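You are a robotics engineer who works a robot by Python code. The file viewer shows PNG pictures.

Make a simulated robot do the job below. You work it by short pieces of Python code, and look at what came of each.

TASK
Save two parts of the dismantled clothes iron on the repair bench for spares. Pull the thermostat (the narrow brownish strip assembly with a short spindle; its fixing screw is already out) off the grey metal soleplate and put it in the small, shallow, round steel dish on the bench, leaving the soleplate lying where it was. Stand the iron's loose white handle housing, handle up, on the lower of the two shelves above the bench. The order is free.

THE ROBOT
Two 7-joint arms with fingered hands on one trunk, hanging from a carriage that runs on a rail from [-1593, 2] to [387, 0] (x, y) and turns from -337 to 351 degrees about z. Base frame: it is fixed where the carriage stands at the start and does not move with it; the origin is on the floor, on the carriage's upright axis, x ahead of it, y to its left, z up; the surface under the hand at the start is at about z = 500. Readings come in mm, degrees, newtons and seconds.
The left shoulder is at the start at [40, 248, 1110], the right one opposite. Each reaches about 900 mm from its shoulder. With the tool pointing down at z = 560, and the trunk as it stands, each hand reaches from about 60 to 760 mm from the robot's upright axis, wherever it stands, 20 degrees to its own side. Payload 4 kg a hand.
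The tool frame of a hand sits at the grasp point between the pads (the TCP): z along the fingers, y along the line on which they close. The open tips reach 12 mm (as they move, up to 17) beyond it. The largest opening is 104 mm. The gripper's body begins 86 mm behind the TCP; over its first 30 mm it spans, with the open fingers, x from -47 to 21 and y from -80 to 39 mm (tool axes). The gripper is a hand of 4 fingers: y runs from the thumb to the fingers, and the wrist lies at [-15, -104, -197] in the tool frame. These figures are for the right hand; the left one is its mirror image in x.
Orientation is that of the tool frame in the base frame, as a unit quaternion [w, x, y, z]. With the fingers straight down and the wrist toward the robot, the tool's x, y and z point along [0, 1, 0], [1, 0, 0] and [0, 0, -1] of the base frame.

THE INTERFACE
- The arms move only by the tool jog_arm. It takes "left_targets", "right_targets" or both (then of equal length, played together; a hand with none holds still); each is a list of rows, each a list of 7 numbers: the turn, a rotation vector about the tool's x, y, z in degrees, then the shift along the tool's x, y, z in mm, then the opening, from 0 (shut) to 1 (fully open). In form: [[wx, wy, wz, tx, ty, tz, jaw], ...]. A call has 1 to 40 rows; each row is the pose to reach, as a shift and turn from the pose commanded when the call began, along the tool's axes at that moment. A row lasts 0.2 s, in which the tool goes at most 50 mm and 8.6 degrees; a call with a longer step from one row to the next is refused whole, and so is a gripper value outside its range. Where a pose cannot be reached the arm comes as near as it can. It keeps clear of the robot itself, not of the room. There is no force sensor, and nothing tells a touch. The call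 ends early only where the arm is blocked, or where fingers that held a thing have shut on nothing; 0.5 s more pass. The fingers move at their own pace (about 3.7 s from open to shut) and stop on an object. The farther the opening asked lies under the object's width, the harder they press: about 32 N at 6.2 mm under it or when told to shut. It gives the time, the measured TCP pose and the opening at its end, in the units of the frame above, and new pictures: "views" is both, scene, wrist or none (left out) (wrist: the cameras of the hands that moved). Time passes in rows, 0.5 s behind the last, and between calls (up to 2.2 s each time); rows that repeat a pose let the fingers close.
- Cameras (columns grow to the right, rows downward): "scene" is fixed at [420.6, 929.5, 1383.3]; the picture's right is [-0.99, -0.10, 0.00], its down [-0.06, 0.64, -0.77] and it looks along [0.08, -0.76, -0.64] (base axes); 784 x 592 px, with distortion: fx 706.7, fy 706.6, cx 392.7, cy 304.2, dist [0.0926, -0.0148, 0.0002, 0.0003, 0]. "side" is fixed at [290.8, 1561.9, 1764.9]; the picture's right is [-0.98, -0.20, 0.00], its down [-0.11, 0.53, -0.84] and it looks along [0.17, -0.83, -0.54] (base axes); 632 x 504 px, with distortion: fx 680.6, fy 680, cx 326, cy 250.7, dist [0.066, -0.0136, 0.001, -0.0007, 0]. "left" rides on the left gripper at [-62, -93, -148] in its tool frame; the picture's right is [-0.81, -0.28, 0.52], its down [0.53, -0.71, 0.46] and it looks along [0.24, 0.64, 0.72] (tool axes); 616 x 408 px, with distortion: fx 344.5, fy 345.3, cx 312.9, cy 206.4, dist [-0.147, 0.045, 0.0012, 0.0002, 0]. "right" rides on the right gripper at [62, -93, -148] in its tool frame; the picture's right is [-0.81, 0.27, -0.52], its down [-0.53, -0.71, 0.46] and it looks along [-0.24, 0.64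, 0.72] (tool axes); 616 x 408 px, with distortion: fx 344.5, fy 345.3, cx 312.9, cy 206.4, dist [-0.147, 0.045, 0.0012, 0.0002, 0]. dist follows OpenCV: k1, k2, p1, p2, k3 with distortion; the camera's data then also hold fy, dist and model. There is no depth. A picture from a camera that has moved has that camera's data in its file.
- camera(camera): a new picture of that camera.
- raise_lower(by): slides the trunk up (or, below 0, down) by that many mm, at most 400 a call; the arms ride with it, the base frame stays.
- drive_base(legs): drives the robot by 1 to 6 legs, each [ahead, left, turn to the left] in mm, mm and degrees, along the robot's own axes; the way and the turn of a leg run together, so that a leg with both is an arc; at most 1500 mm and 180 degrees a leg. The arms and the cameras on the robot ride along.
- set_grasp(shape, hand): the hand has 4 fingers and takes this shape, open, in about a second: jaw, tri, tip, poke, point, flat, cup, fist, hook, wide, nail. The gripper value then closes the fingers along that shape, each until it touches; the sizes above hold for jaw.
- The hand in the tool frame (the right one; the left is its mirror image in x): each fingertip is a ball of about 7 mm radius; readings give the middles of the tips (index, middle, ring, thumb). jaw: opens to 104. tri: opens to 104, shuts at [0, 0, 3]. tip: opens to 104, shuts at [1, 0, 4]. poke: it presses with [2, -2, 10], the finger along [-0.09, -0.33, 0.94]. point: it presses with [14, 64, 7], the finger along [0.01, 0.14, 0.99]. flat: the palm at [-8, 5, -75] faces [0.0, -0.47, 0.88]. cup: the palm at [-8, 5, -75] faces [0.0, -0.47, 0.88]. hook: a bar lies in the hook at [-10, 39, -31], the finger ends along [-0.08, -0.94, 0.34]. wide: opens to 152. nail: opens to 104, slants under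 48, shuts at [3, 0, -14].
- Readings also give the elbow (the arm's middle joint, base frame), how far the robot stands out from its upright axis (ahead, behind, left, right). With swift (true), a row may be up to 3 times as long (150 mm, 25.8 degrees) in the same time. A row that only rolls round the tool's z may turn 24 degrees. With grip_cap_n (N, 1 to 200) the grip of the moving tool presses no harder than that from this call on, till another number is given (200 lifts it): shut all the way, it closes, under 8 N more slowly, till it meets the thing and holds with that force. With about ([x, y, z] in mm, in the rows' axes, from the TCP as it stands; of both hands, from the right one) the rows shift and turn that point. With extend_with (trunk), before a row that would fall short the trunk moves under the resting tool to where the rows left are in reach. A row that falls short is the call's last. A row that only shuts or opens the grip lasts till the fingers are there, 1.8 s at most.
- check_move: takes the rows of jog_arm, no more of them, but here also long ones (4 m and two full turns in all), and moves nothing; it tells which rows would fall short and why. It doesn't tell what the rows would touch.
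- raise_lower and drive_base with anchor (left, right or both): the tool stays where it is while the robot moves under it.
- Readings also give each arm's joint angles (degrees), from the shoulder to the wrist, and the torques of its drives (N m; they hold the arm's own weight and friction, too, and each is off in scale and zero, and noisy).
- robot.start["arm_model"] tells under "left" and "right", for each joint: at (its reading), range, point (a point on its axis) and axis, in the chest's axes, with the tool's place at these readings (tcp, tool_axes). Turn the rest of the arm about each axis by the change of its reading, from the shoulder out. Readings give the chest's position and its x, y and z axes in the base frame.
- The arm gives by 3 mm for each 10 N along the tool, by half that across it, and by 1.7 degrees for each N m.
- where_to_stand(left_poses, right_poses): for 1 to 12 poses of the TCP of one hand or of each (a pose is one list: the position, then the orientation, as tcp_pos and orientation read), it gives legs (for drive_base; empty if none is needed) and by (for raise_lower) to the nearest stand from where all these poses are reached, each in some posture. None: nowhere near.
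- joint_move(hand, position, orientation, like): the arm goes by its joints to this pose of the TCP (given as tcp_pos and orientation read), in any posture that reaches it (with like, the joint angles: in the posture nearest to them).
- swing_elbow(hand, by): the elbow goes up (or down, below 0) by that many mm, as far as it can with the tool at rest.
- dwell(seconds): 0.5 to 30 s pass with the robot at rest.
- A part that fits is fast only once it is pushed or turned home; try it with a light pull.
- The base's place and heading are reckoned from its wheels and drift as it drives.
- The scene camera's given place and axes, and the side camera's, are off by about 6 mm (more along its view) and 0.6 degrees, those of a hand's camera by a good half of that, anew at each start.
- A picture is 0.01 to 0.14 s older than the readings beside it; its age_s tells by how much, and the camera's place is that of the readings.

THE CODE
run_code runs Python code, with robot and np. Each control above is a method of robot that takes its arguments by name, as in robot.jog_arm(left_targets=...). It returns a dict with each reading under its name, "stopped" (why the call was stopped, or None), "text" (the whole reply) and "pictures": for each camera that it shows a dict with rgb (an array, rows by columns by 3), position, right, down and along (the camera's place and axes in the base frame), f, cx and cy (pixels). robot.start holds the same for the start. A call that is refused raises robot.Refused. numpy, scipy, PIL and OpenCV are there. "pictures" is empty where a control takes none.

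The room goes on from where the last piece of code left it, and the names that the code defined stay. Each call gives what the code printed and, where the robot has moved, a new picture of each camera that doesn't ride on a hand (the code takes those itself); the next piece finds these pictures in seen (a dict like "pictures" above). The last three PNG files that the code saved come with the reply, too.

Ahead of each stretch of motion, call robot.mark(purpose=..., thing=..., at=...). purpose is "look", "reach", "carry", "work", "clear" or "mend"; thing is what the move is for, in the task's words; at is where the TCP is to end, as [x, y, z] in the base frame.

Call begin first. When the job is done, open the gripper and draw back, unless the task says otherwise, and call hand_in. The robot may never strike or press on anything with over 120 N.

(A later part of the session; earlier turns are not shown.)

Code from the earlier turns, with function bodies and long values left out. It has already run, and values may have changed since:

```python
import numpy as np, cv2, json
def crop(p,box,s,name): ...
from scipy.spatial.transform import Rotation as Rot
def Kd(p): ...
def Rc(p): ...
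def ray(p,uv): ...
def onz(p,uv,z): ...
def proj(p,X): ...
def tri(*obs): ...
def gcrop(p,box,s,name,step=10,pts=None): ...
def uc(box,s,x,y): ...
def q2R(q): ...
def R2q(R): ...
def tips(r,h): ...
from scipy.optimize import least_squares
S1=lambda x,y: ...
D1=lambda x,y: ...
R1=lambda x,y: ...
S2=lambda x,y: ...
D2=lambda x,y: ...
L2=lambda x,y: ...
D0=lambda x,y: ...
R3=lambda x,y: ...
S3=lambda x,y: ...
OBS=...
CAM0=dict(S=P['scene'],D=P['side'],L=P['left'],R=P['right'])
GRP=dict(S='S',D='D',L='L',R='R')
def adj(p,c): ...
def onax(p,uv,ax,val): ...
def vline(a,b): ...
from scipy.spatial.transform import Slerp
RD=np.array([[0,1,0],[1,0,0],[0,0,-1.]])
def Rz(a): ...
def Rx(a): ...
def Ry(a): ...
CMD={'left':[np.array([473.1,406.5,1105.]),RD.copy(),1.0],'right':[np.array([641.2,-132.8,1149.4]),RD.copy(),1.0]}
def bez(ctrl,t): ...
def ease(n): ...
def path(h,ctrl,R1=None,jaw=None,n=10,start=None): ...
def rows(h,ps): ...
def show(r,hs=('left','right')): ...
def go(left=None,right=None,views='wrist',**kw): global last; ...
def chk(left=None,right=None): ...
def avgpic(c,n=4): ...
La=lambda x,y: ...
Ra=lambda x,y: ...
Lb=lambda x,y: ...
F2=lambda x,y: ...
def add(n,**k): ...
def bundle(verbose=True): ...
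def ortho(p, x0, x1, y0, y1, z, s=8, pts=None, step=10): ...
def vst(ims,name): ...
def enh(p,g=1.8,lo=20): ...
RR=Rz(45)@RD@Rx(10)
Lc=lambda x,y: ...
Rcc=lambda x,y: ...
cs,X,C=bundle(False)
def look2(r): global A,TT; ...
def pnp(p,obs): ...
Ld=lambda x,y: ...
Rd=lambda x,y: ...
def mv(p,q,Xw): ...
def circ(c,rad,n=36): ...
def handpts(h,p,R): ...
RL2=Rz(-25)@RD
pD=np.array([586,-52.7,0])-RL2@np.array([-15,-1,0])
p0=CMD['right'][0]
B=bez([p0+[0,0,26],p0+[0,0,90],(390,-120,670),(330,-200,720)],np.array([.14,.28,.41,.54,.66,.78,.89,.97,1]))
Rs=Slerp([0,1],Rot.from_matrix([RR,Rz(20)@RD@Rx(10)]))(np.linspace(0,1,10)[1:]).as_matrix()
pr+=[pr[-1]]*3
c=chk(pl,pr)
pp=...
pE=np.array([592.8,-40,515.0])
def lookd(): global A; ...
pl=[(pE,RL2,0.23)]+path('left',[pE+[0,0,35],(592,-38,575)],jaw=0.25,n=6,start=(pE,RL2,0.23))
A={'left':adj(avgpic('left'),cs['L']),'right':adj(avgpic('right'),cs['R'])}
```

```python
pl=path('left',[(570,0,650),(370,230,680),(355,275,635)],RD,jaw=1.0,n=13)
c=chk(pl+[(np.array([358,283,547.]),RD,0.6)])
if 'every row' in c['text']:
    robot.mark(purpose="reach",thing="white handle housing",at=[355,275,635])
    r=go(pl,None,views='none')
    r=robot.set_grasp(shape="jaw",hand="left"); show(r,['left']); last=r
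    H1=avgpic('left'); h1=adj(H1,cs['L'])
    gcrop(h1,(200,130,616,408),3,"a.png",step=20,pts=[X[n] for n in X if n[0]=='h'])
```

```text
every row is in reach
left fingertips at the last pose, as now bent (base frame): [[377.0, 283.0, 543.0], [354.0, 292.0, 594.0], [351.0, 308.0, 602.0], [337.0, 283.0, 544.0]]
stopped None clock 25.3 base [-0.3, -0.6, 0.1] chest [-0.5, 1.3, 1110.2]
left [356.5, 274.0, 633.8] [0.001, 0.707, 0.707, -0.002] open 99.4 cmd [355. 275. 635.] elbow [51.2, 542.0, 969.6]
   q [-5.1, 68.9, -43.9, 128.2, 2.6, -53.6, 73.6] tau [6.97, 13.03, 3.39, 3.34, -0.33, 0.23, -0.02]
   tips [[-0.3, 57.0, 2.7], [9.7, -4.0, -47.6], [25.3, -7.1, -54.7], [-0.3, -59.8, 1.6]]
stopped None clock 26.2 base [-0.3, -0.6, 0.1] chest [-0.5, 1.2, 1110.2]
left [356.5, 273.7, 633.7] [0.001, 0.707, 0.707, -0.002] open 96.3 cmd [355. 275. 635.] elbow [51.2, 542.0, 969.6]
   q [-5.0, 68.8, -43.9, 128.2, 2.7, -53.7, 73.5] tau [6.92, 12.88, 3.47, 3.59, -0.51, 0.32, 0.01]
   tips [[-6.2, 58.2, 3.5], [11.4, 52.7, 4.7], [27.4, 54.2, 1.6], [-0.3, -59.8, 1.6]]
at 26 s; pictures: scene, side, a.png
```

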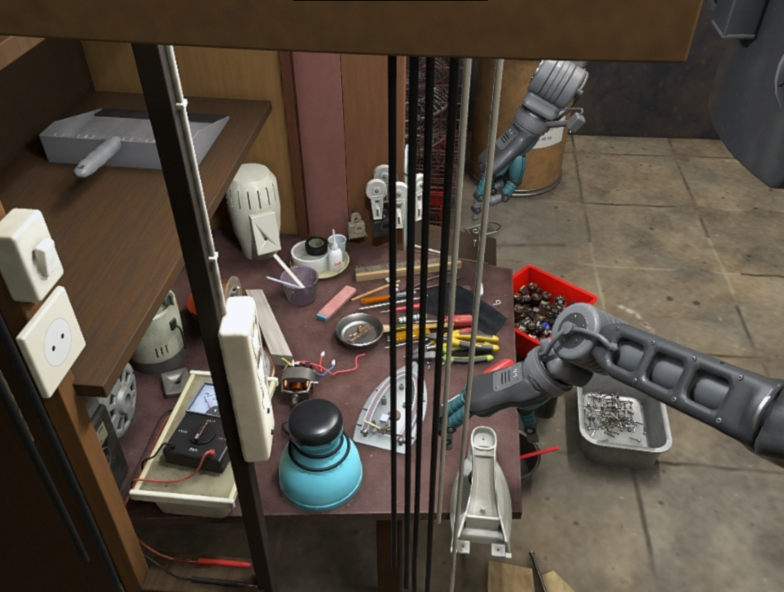

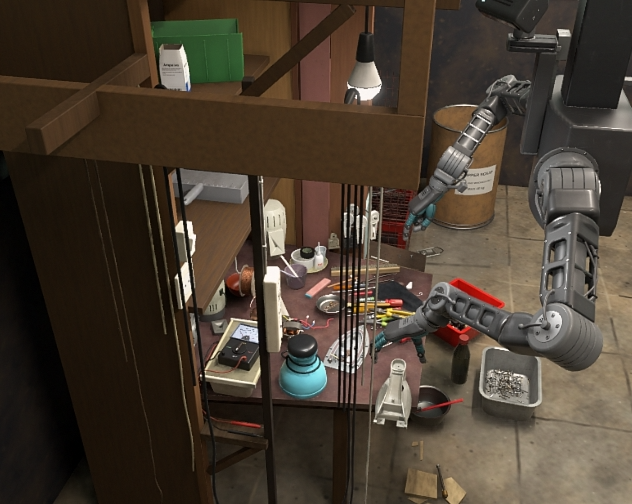

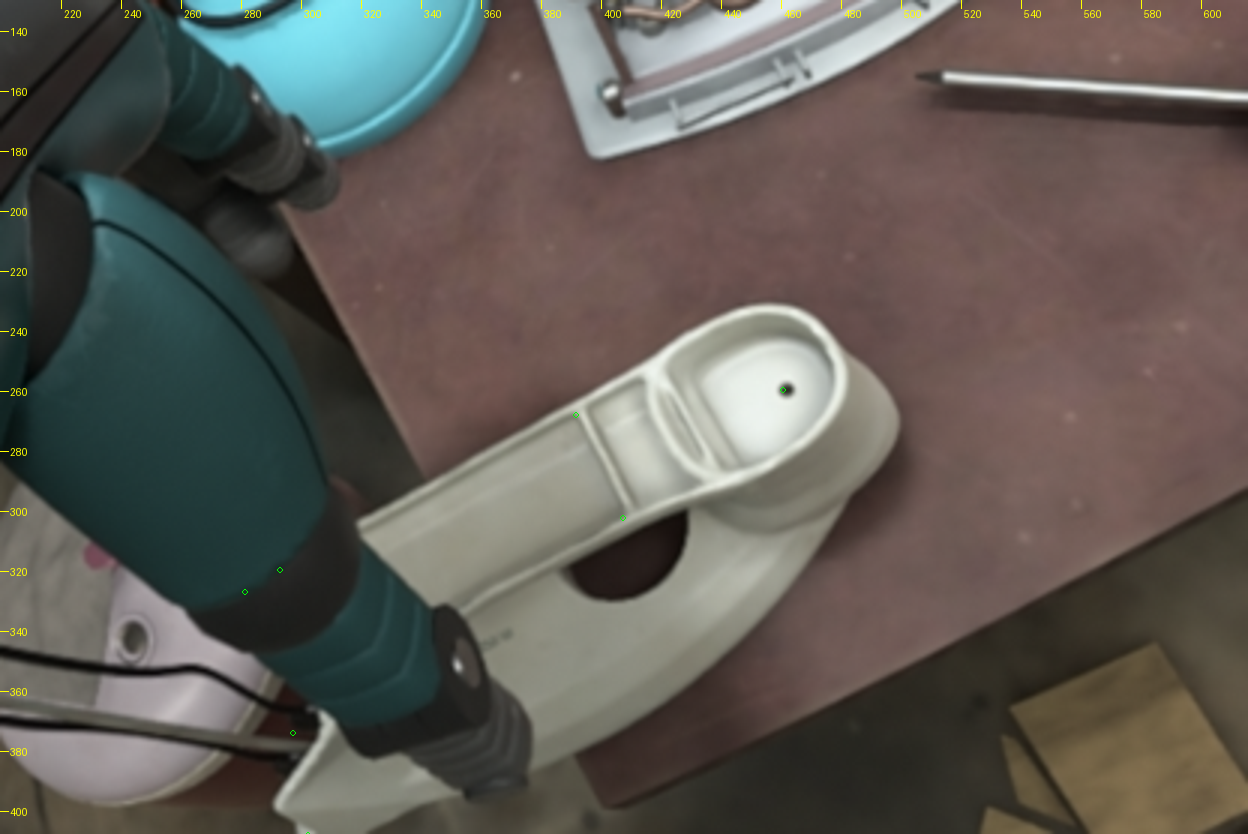

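```python
Lh=lambda x,y:uc((200,130),3,x,y); Rh=lambda x,y:uc((0,0),8,x,y); Sh=lambda x,y:uc((435,415),7,x,y)
CAM0['L4']=H1; GRP['L4']='L'
add('speck',L4=Lh(515,76)); add('sdtip',L4=Lh(917,76)); add('tcorner',L4=Lh(608,808)); add('hhole',L4=Lh(786,389))
add('hribL',L4=Lh(583,408),R1=Rh(735,28)); add('hribR',L4=Lh(632,513))
add('hfront',L4=Lh(826,335),R1=Rh(660,388),S=Sh(338,80))
cs,X,C=bundle(False)
for n in ['speck','tcorner']+[n for n in X if n[0]=='h']: print(n,X[n],{c:round(float(np.linalg.norm(proj(C[c],X[n])[0]-uv)),1) for c,uv in OBS[n].items()})
h1=C['L4'];S=C['S'];L=C['L']
print(h1['position']-adj(H1,cs['L'])['position'])
def curve_tri(pa,uva,pb,polyb):
    o,v=ray(pa,uva); zs=np.arange(495,580,.25); Xs=o+v*((zs-o[2])/v[2])[:,None]; uv=proj(pb,Xs)
    polyb=np.array(polyb); t=np.linspace(0,len(polyb)-1,400); pb_=np.c_[np.interp(t,range(len(polyb)),polyb[:,0]),np.interp(t,range(len(polyb)),polyb[:,1])]
    d=np.linalg.norm(uv[:,None]-pb_[None],axis=2).min(1); return Xs[d.argmin()],round(d.min(),1)
rimR=[Sh(418,230),Sh(419,300),Sh(421,400),Sh(424,480),Sh(430,560),Sh(442,650),Sh(456,722)]
rimL=[Sh(268,230),Sh(268,300),Sh(265,400),Sh(261,480),Sh(249,560),Sh(228,650),Sh(213,700)]
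for a in [(700,489),(632,516),(565,555),(500,590),(465,610)]: print('near rim',curve_tri(h1,Lh(*a),S,rimR))
for a in [(640,370),(580,403),(500,446),(430,485),(362,524)]: print('far rim',curve_tri(h1,Lh(*a),S,rimL))
for z in (515,520,525,530): print('deck hole',z,onz(h1,Lh(650,590),z),onz(L,(583,380),z),onz(S,Sh(233,435),z),onz(C['R1'],Rh(394,195),z))
print('nose',onz(h1,Lh(900,420),502),onz(C['R1'],Rh(635,785),502),'side',onz(h1,Lh(580,748),502))
vst([ortho(h1,300,410,160,390,556,5),ortho(S,300,410,160,390,556,5)],'a.png')
```

```text
S [ 0.73 -0.25 -0.2   0.89 -7.04 -6.4 ]
D [-0.25  0.39 -0.08  2.96 -1.49  2.47]
L [-0.03  0.16  0.13 -2.11  0.25 -4.49]
R [ 0.06  0.22 -0.38  0.74  3.56  0.99]
speck [529.77 221.08 500.73] {'S': 0.3, 'L': 0.4, 'D': 0.1, 'R1': 0.2, 'L4': 0.4}
tcorner [297.98 297.33 499.22] {'S': 0.2, 'D': 0.4, 'L4': 0.1}
hfootL [396.11 376.74 512.  ] {'S': 0.8, 'L': 0.7, 'D': 0.3}
hribL [372.09 248.11 558.61] {'S': 0.5, 'L': 0.5, 'D': 0.8, 'L4': 0.8, 'R1': 0.7}
hribR [343.2  248.38 559.17] {'S': 0.2, 'L': 0.4, 'D': 0.6, 'L4': 0.2}
hrearL [380.63 344.07 545.41] {'S': 0.2, 'L': 0.2, 'D': 0.8}
hrearR [335.6  348.42 552.44] {'S': 0.2, 'D': 0.4}
hhole [357.5  204.41 542.36] {'S': 0.2, 'D': 0.3, 'L4': 0.1}
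hfootR [320.73 376.43 511.02] {'S': 0.2, 'D': 0.3}
hfront [359.23 190.45 554.01] {'L4': 0.4, 'R1': 0.4, 'S': 0.9}
[-0.09  0.65  0.34]
near rim (array([341.46, 232.56, 556.75]), np.float64(0.0))
near rim (array([341.86, 248.21, 561.5 ]), np.float64(0.1))
near rim (array([341.75, 266.09, 560.25]), np.float64(0.0))
near rim (array([341.56, 283.46, 560.5 ]), np.float64(0.0))
near rim (array([341.29, 293.29, 560.25]), np.float64(0.1))
far rim (array([374.91, 231.43, 555.  ]), np.float64(1.6))
far rim (array([373.17, 247.47, 559.5 ]), np.float64(0.0))
far rim (array([373.29, 269.63, 560.75]), np.float64(0.0))
far rim (array([373.63, 290.22, 560.5 ]), np.float64(0.1))
far rim (array([375.07, 312.52, 557.25]), np.float64(0.1))
deck hole 515 [338.89 259.9  515.  ] [377.94 258.55 515.  ] [377.53 256.51 515.  ] [337.91 264.65 515.  ]
deck hole 520 [337.46 259.04 520.  ] [377.94 259.14 520.  ] [377.77 260.34 520.  ] [337.65 258.42 520.  ]
deck hole 525 [336.02 258.17 525.  ] [377.94 259.73 525.  ] [378.01 264.18 525.  ] [337.4  252.19 525.  ]
deck hole 530 [334.59 257.31 530.  ] [377.94 260.32 530.  ] [378.25 268.01 530.  ] [337.15 245.96 530.  ]
nose [350.26 182.66 502.  ] [357.76 179.25 502.  ] side [313.84 297.37 502.  ]
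at 26 s; pictures: a.png
```

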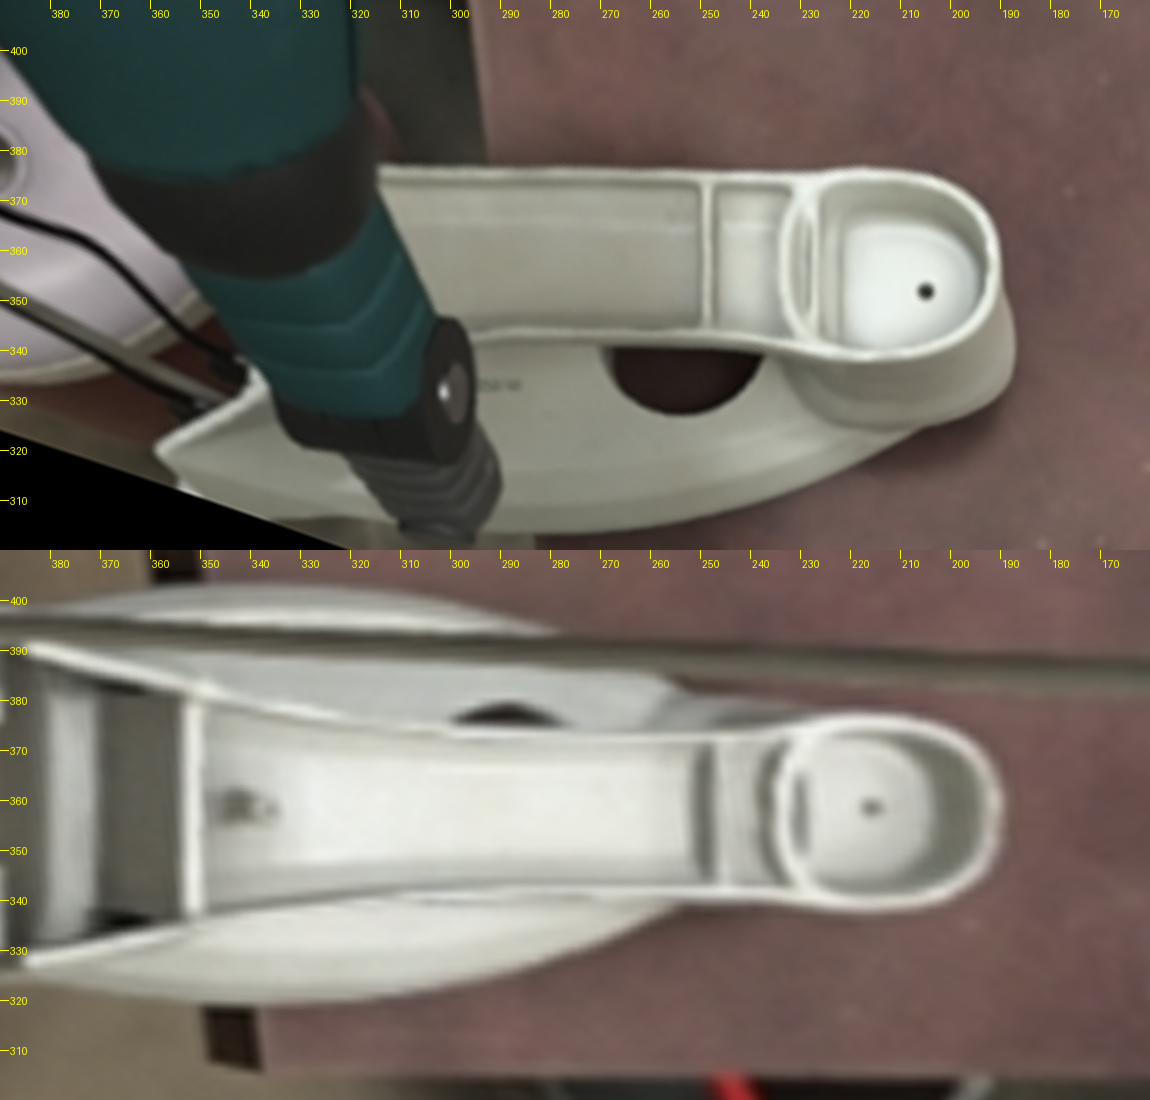

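```python
pG=np.array([357.2,276,556.0])
robot.mark(purpose="reach",thing="white handle housing",at=[float(v) for v in pG])
r=go(path('left',[pG+[0,0,35],pG],RD,jaw=0.52,n=9),None,views='none')
def lookh(r,box=(400,370,560,580)):
    global hL,hS
    hL=adj(avgpic('left'),cs['L']); hS=adj(avgpic('scene'),cs['S']); TT=tips(r,'left'); print(TT)
    gcrop(hL,(180,100,560,408),3,"a.png",step=20,pts=np.vstack([TT]+[X[n] for n in('hhole','hribL','hribR')]))
    gcrop(enh(hS,1.3),box,5,"b.png",step=20,pts=TT)
lookh(r)
```

```text
stopped None clock 28.7 base [-0.3, -0.6, 0.1] chest [-0.5, 1.2, 1110.2]
left [358.2, 274.7, 554.2] [0.001, 0.707, 0.707, -0.002] open 47.0 cmd [357.2 276.  556. ] elbow [42.3, 514.9, 924.4]
   q [-6.1, 59.0, -46.5, 114.2, -5.0, -46.4, 72.8] tau [5.92, 11.63, 3.1, 3.72, -0.48, 0.21, 0.06]
   tips [[-5.5, 29.6, 4.6], [11.9, 31.7, 3.1], [28.2, 34.7, 0.7], [0.0, -27.0, 1.7]]
[[387.79 269.18 549.58]
 [389.9  286.59 551.  ]
 [392.9  302.9  553.33]
 [331.2  274.69 552.54]]
at 29 s; pictures: scene, side, a.png, b.png
```

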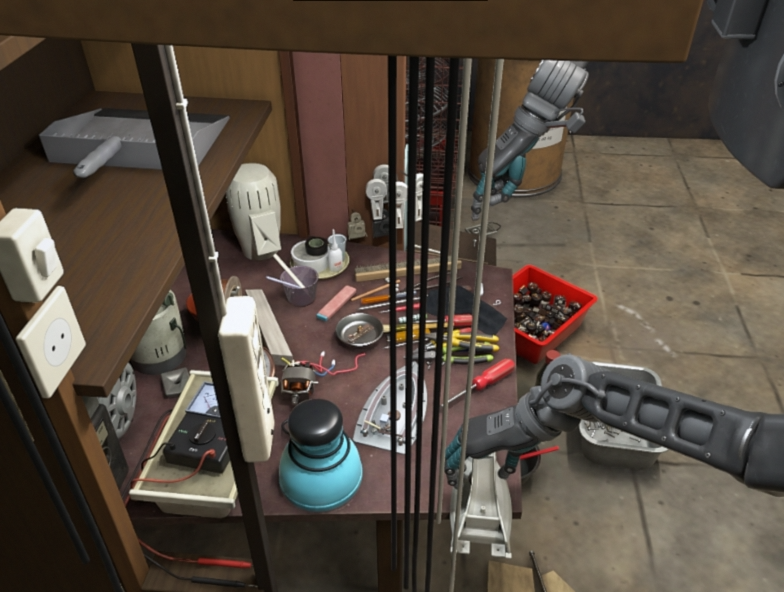

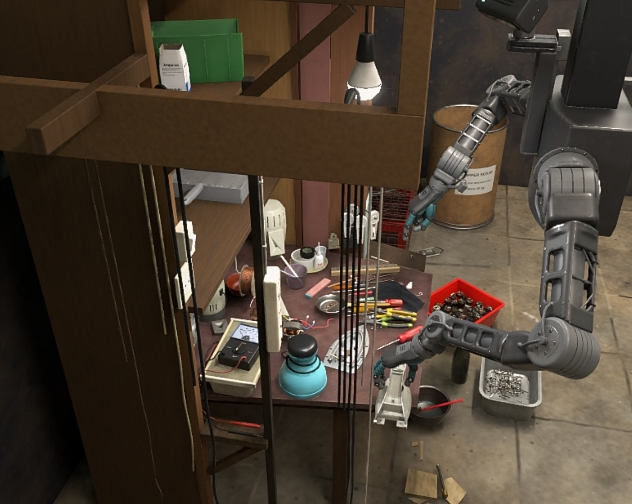

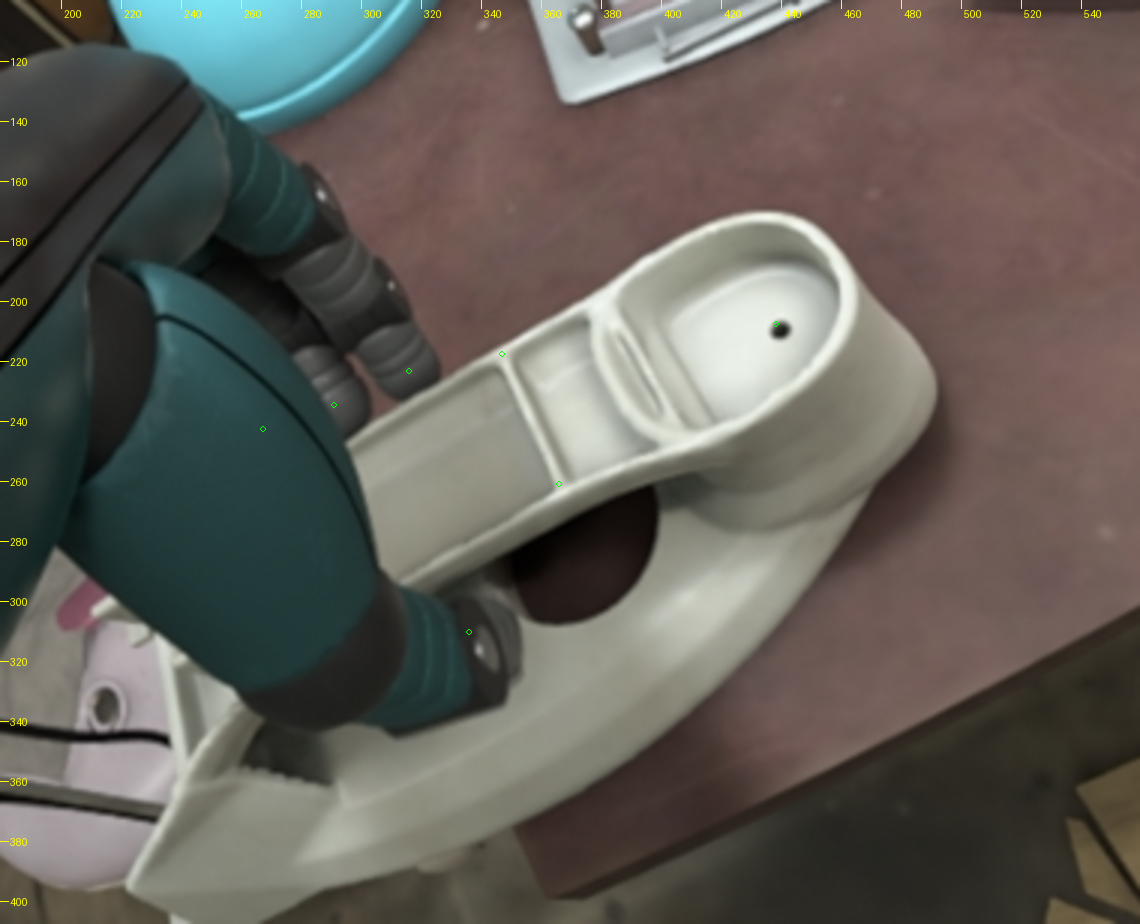

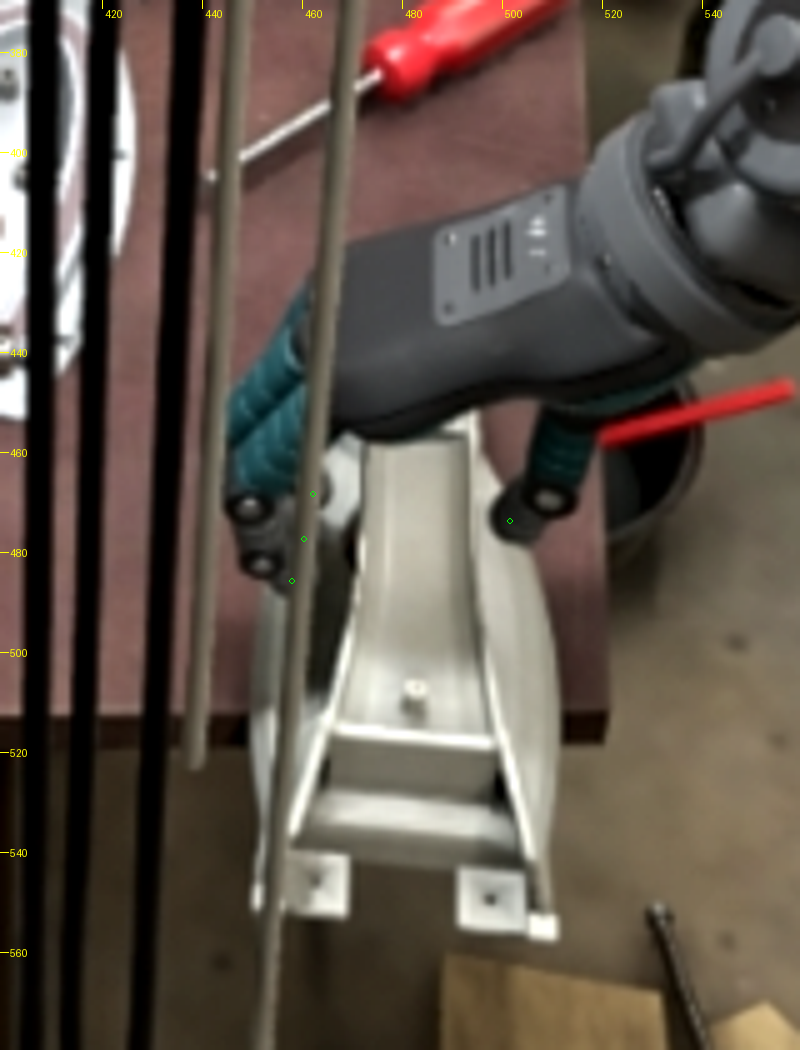

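```python
hL0=hL
robot.mark(purpose="reach",thing="white handle housing",at=[float(v) for v in pG])
r=go([(pG,RD,0.0),(pG,RD,0.0)],None,views='none',grip_cap_n=18); lookh(r)
```

```text
stopped None clock 30.4 base [-0.3, -0.6, 0.1] chest [-0.4, 1.2, 1110.2]
left [358.2, 274.6, 554.2] [0.001, 0.707, 0.707, -0.002] open 24.7 cmd [357.2 276.  556. ] elbow [42.3, 514.9, 924.4]
   q [-6.2, 59.0, -46.5, 114.2, -5.1, -46.4, 72.9] tau [5.76, 11.67, 3.19, 4.05, -0.43, 0.36, 0.09]
   tips [[-5.8, 17.8, 4.7], [10.8, 17.9, 3.8], [27.7, 22.8, 0.3], [-1.5, -20.7, 1.7]]
[[375.99 268.78 549.5 ]
 [376.09 285.38 550.33]
 [381.   302.3  553.75]
 [337.5  273.09 552.54]]
at 30 s; pictures: scene, side, a.png, b.png
```

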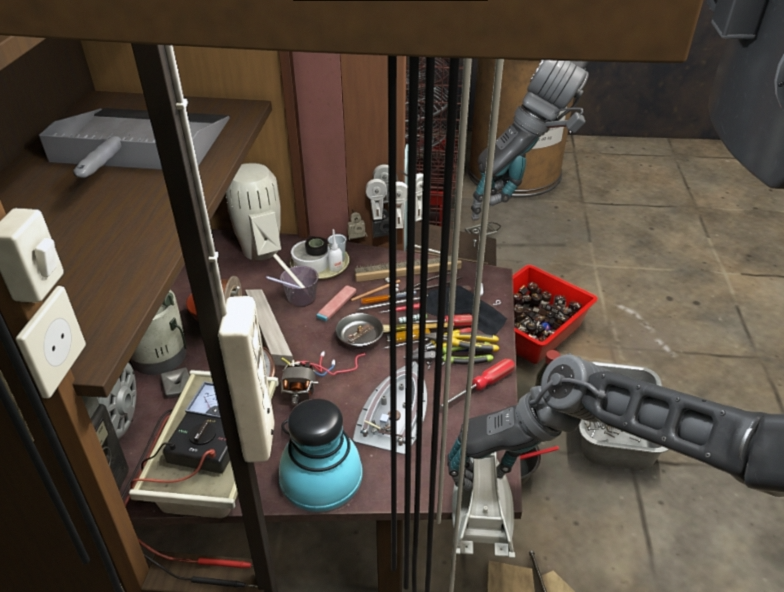

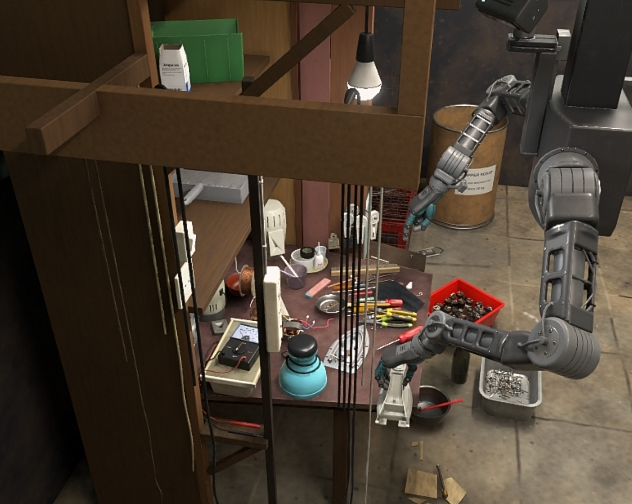

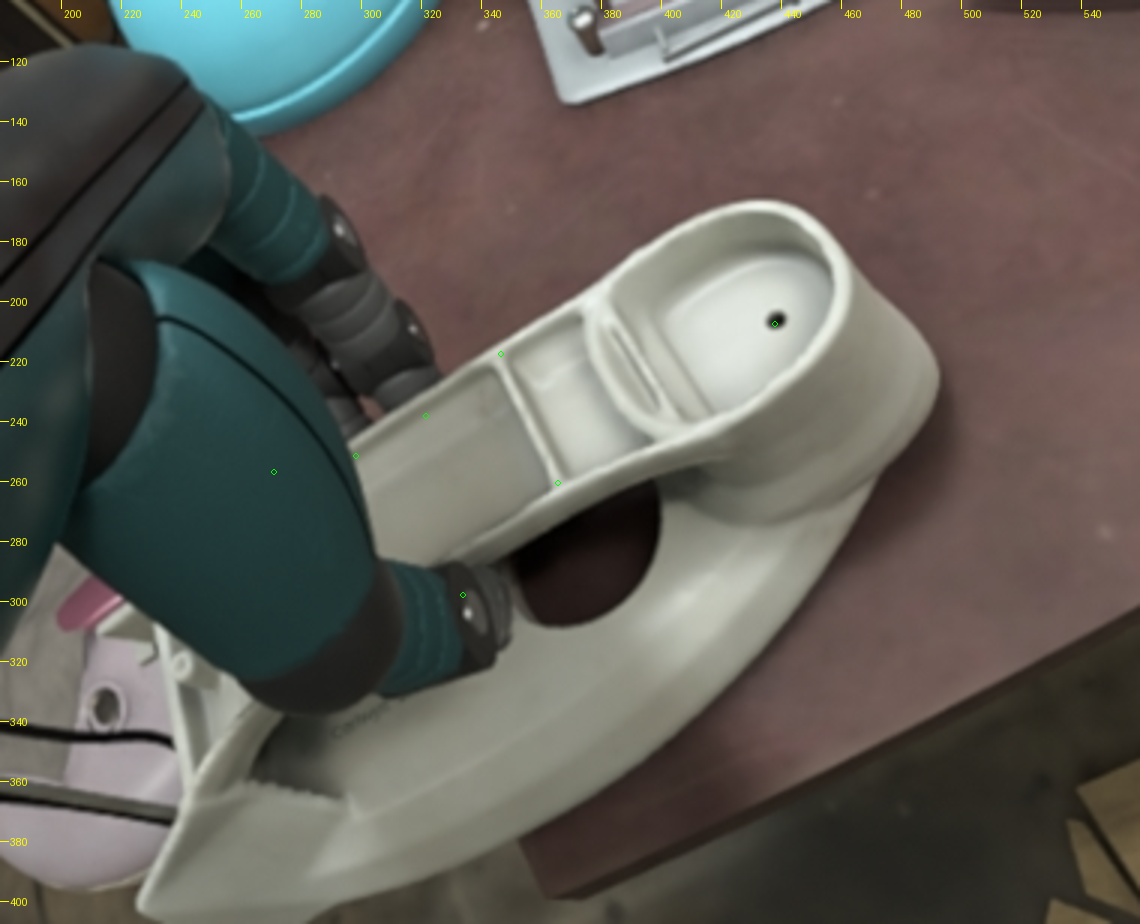

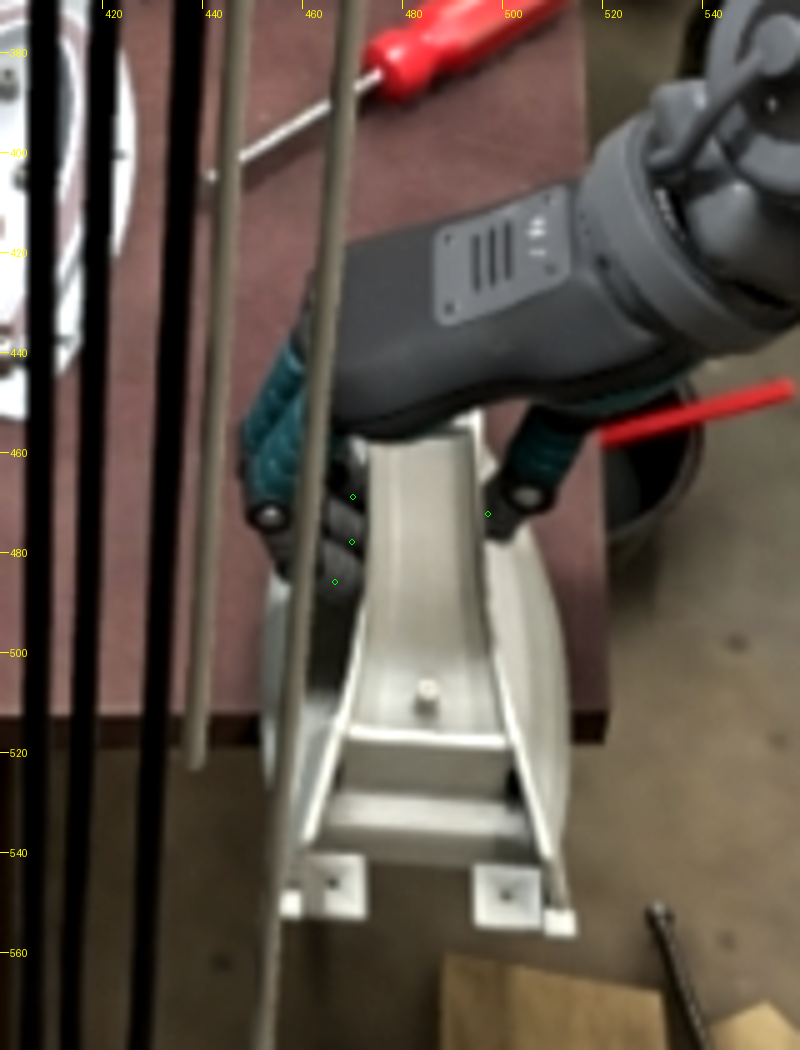

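```python
hL1=hL
robot.mark(purpose="carry",thing="white handle housing",at=[378,240,612])
r=go(path('left',[pG+[0,0,35],(378,240,612)],n=6),None,views='none'); lookh(r,(390,320,550,530))
Dx=adj(avgpic('side'),cs['D']); gcrop(enh(Dx,2,5),(280,0,632,170),3.5,'c.png',step=20)
print(r['stands out'])
```

```text
stopped None clock 32.1 base [-0.3, -0.6, 0.1] chest [-0.7, 1.3, 1110.1]
left [376.9, 242.2, 612.2] [0.001, 0.707, 0.707, -0.002] open 23.9 cmd [378. 240. 612.] elbow [59.1, 513.6, 920.3]
   q [-0.4, 58.8, -46.9, 122.3, 1.6, -56.6, 68.5] tau [8.46, 10.57, 3.5, 4.28, -0.61, 0.3, -0.04]
   tips [[-5.8, 17.8, 4.7], [10.8, 17.9, 3.8], [27.7, 20.5, -0.1], [-1.5, -20.7, 1.7]]
[[394.69 236.38 607.5 ]
 [394.79 252.98 608.33]
 [397.4  269.9  612.15]
 [356.2  240.69 610.54]]
[434.0, 94.0, 594.0, 613.0]
at 32 s; pictures: scene, side, a.png, b.png, c.png
```

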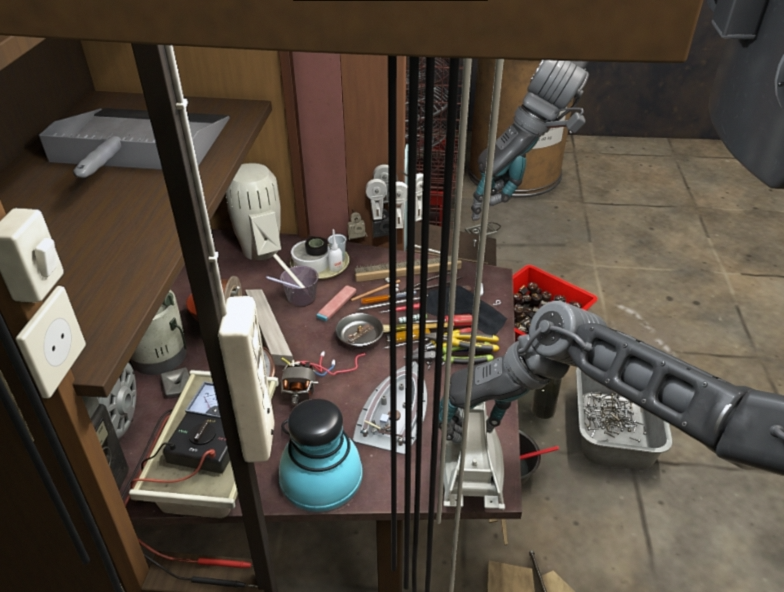

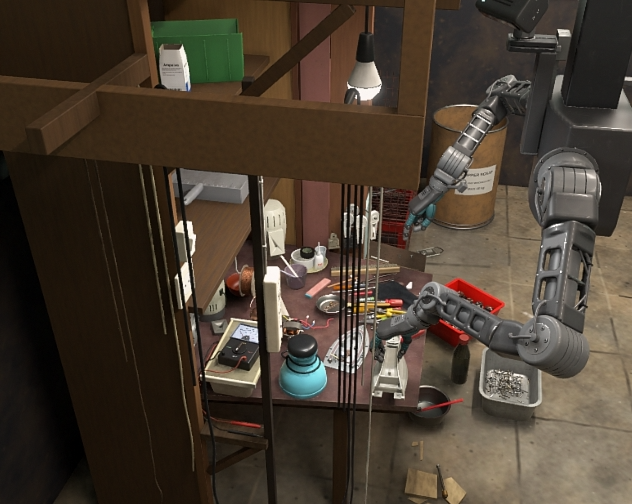

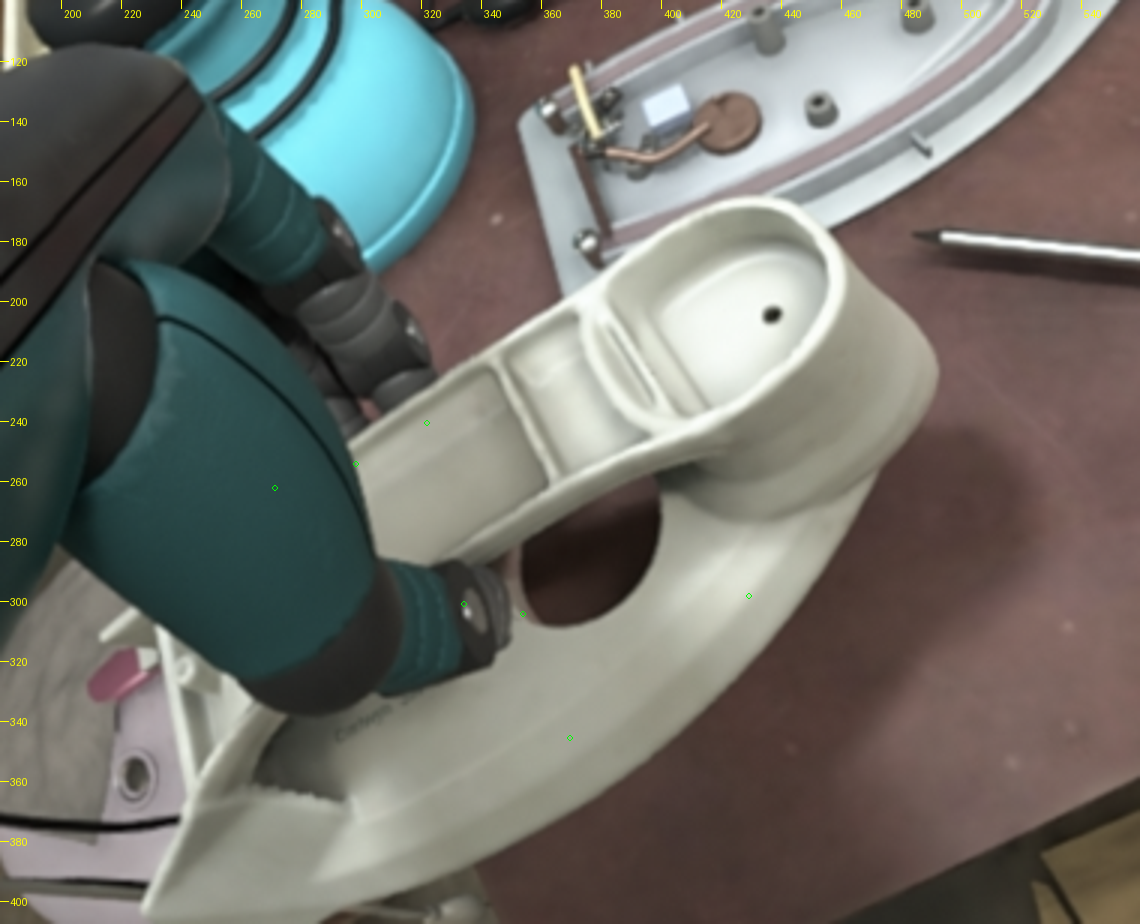

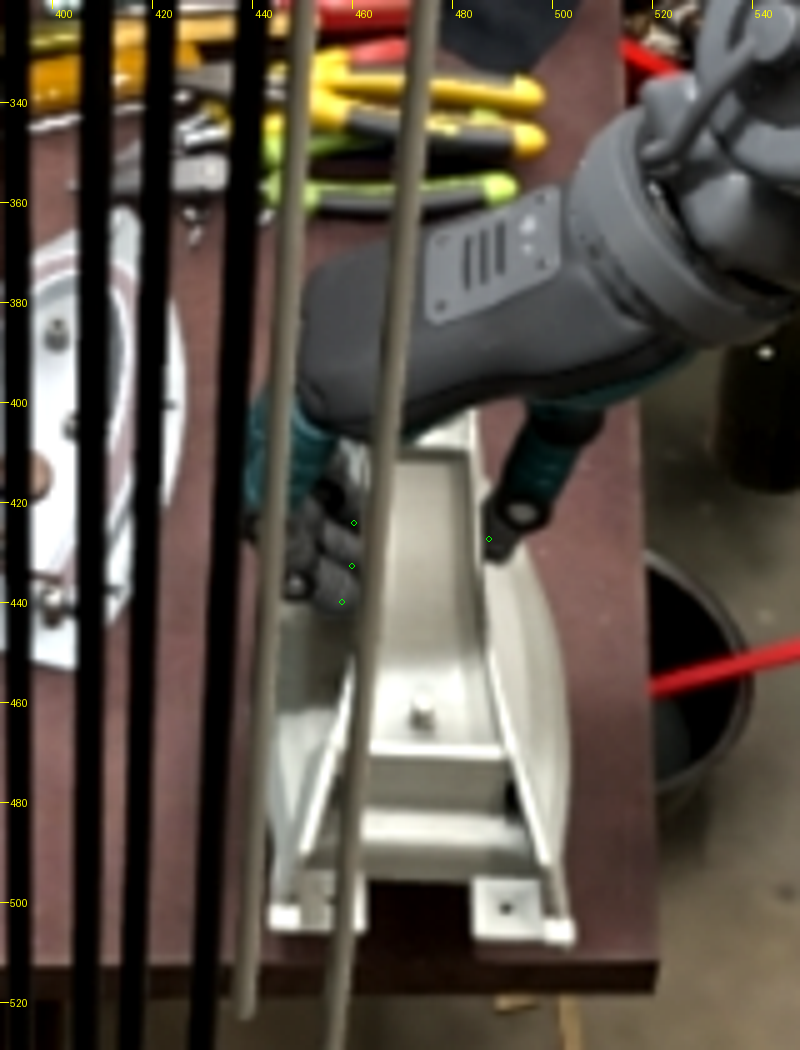

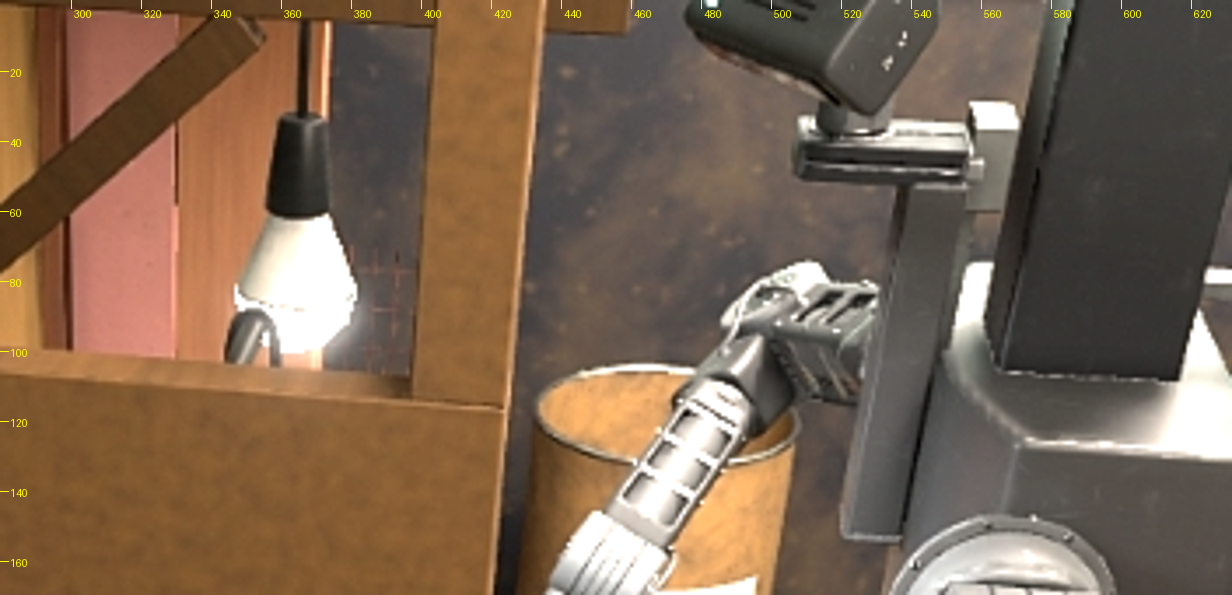

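```python
Lk=lambda x,y:uc((180,100),3,x,y); Sk0=lambda x,y:uc((400,370),5,x,y); Sk=lambda x,y:uc((390,320),5,x,y)
# model points as they stood, re-read in the picture just before the grip
ml=[(Lk(781,330),542.4),(Lk(506,359),558.8),(Lk(562,488),559),(Lk(131,886),537),(Lk(936,390),503),(Lk(560,624),519)]
nl=[Lk(772,315),Lk(497,359),Lk(552,485),Lk(146,912),Lk(938,368),Lk(570,627)]
ms=[(Sk0(490,899),505),(Sk0(543,927),511),(Sk0(414,690),550),(Sk0(333,729),549),(Sk0(497,744),549)]
ns=[Sk(507,908),Sk(559,932),Sk(423,708),Sk(343,750),Sk(505,752)]
Ml=np.array([onz(hL0,a,z) for a,z in ml]); Ms=np.array([onz(hS,a,z) for a,z in ms]); c0=np.array([358.2,274.6,554.2])
def f(x):
    Rm=Rot.from_rotvec(np.radians(x[:3])).as_matrix(); t=np.array(last['left_tcp_pos'])+x[3:6]
    return np.r_[(proj(hL,(Ml-c0)@Rm.T+t)-nl).ravel(),(proj(hS,(Ms-c0)@Rm.T+t+x[6:])-ns).ravel(),x[6:]/2]
s=least_squares(f,np.zeros(9)); print(s.x,np.abs(s.fun).max()); INH=s.x[:6]
RH=Rot.from_rotvec(np.radians(INH[:3])).as_matrix().T@RD
pl=path('left',[(440,160,760),(600,112,905),(765,110,905)],RH,n=18)
chk(pl)
print(robot.where_to_stand(left_poses=[[878,110,900]+R2q(RH),[878,110,868]+R2q(RH)])['text'])
for a in(-20,-25,-30):
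    sh=Rz(a)@[40,248.3,1110]; print(a,sh,np.linalg.norm(np.array([878,110,870])+RH@[15,-104,-197]-sh))
```

```text
[-2.55  1.52  2.32  0.03 -0.04  1.2  -0.26 -0.47  0.27] 0.8667660868245548
every row is in reach
left fingertips at the last pose, as now bent (base frame): [[783.0, 104.0, 901.0], [784.0, 121.0, 902.0], [787.0, 137.0, 906.0], [744.0, 110.0, 902.0]]
legs: [[226.0, -0.2, 0.0]]
by: 0.0
-20 [ 122.51  219.64 1110.  ] 655.9083341813408
-25 [ 141.19  208.13 1110.  ] 635.8105048920785
-30 [ 158.79  195.03 1110.  ] 616.7086174823776
at 32 s; pictures: scene, side
```

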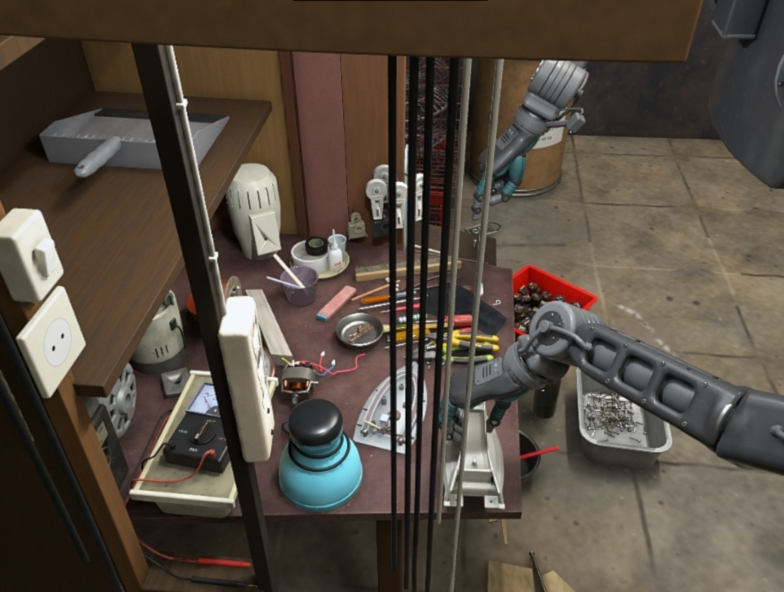

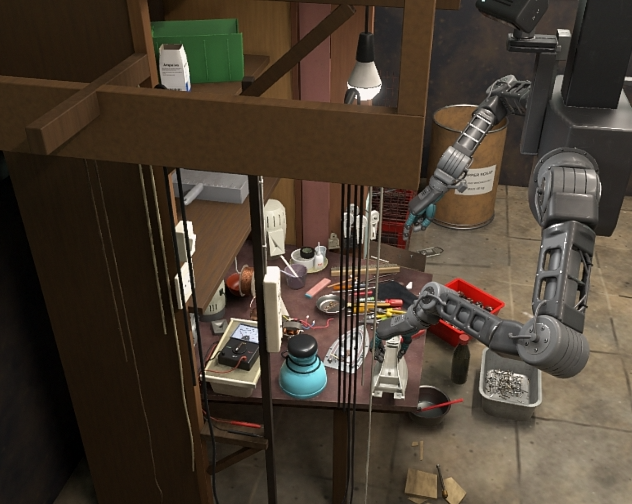

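```python
robot.mark(purpose="carry",thing="white handle housing",at=[765,110,905])
r=go(pl,None,views='none')
hL2=adj(avgpic('left'),cs['L'])
edge=np.array([[799,y,818] for y in range(-300,401,50)]+[[832,y,1143] for y in range(-100,301,50)])
gcrop(hL2,(0,0,616,408),2,'a.png',step=50,pts=np.vstack([edge[:15],X['dph'],X['dpan2'],X['dpan3']]))
```

```text
stopped None clock 36.1 base [-0.3, -0.6, 0.1] chest [-0.6, 1.2, 1110.4]
left [766.3, 108.3, 904.9] [-0.006, 0.721, 0.692, 0.025] open 23.7 cmd [765. 110. 905.] elbow [350.9, 269.1, 1011.2]
   q [68.8, 7.8, -44.1, 53.9, 26.4, -74.1, 26.5] tau [29.14, 0.1, 3.15, 4.21, -0.45, 0.97, 0.09]
   tips [[-6.0, 17.4, 3.8], [10.8, 17.9, 3.8], [27.7, 20.5, -0.1], [0.4, -22.3, 2.7]]
at 36 s; pictures: scene, side, a.png
```

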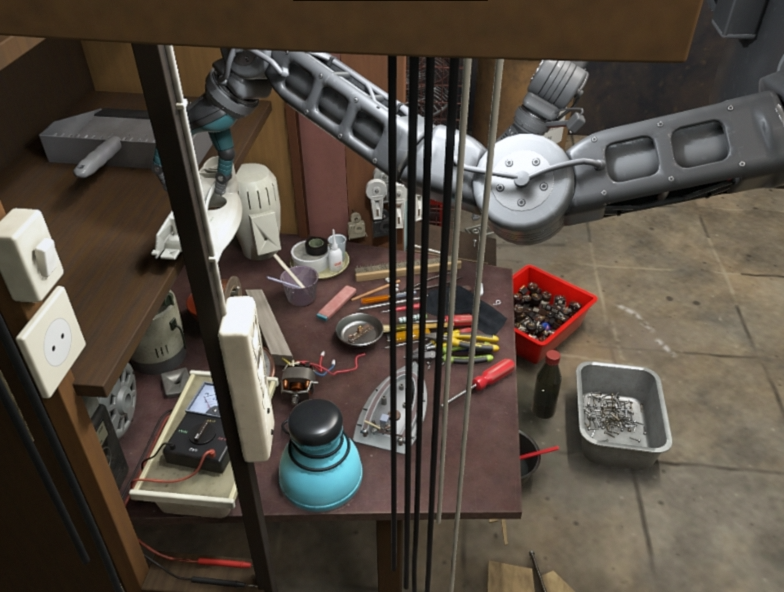

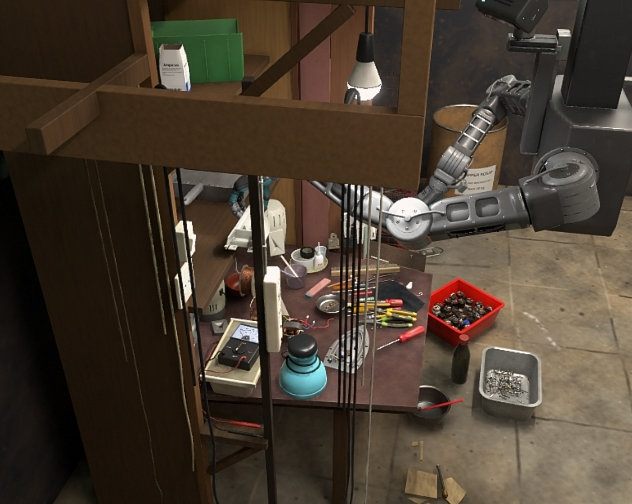

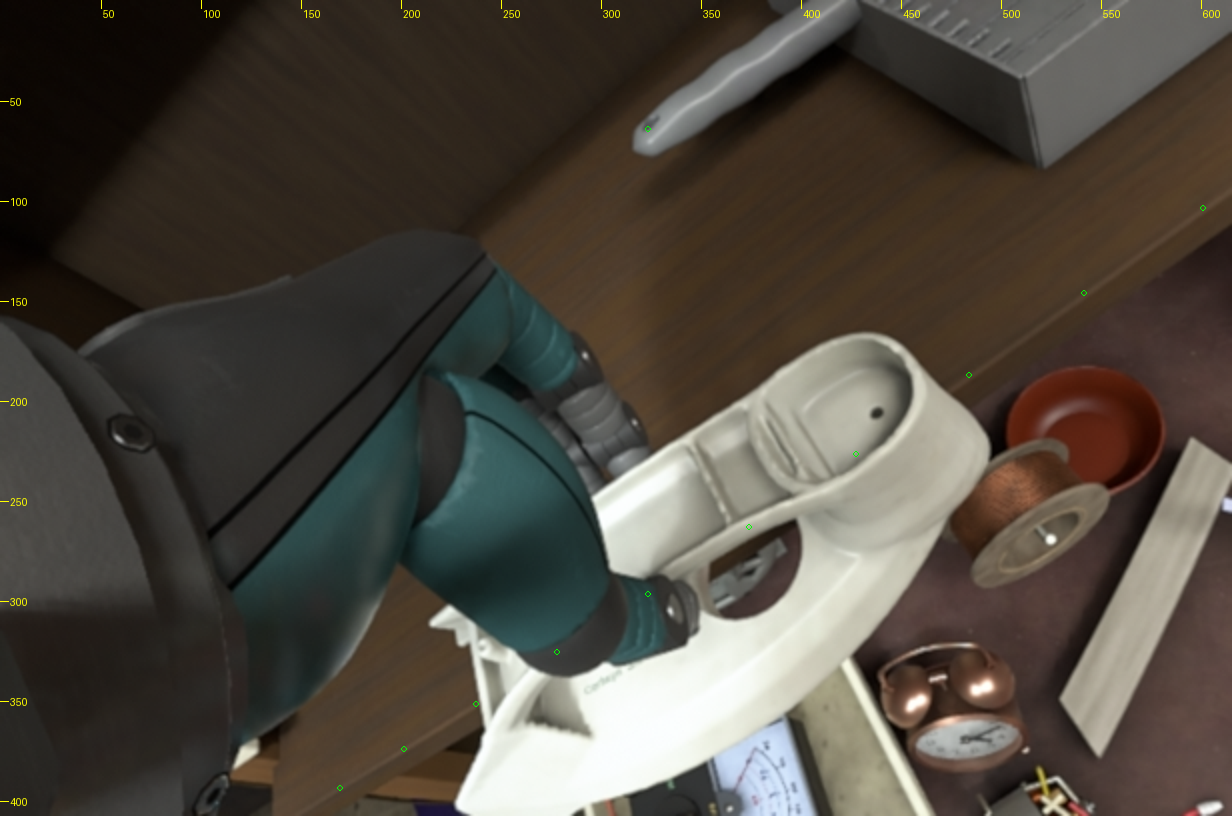

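```python
robot.mark(purpose="carry",thing="white handle housing",at=[880,112,888])
r=robot.drive_base(legs=[[0,0,-28]],anchor="left"); last=r; show(r); print(r['text'][:300])
hL3=adj(avgpic('left'),cs['L'])
gcrop(hL3,(0,0,616,408),2,'a.png',step=50,pts=np.vstack([edge[:15],X['dph'],X['dpan2'],X['dpan3']]))
```

```text
stopped None clock 40.8 base [0.2, -2.1, -28.1] chest [-0.4, 0.7, 1109.8]
left [766.7, 104.7, 905.0] [-0.006, 0.724, 0.69, 0.025] open 23.7 cmd [765. 110. 905.] elbow [417.5, 341.2, 977.3]
   q [43.4, 52.5, -26.1, 92.7, 34.8, -85.2, 39.6] tau [20.23, 12.03, 5.01, 2.84, -0.51, 0.81, 0.04]
   tips [[-6.0, 17.4, 3.8], [10.8, 17.9, 3.8], [27.7, 20.5, -0.1], [0.4, -22.3, 2.7]]
right [198.7, -335.0, 719.3] [-0.064, 0.754, 0.651, -0.058] open 95.9 cmd [ 330. -200.  720.] elbow [-143.3, -545.7, 1024.5]
   q [46.8, 72.1, -84.0, 139.3, -149.2, 62.0, -121.3] tau [4.82, 7.11, 4.19, 4.8, -0.53, -0.03, -0.25]
   tips [[14.0, 62.2, -0.3], [-9.8, -7.8, -58.0], [-24.8, -10.2, -63.6], [18.4, 30.5, -26.6]]
clock: 40.8
left_tcp_pos: [766.7, 104.7, 905.0]
left_orientation: [-0.006, 0.724, 0.69, 0.025]
left_opening: 23.7
left_shape: jaw
left_fingertips: [[-6.0, 17.4, 3.8], [10.8, 17.9, 3.8], [27.7, 20.5, -0.1], [0.4, -22.3, 2.7]]
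left_joint angles: [43.4, 52.5, -26.1, 92.7, 34.8, -85.2, 39.6]
left_joint
at 41 s; pictures: scene, side, a.png
```

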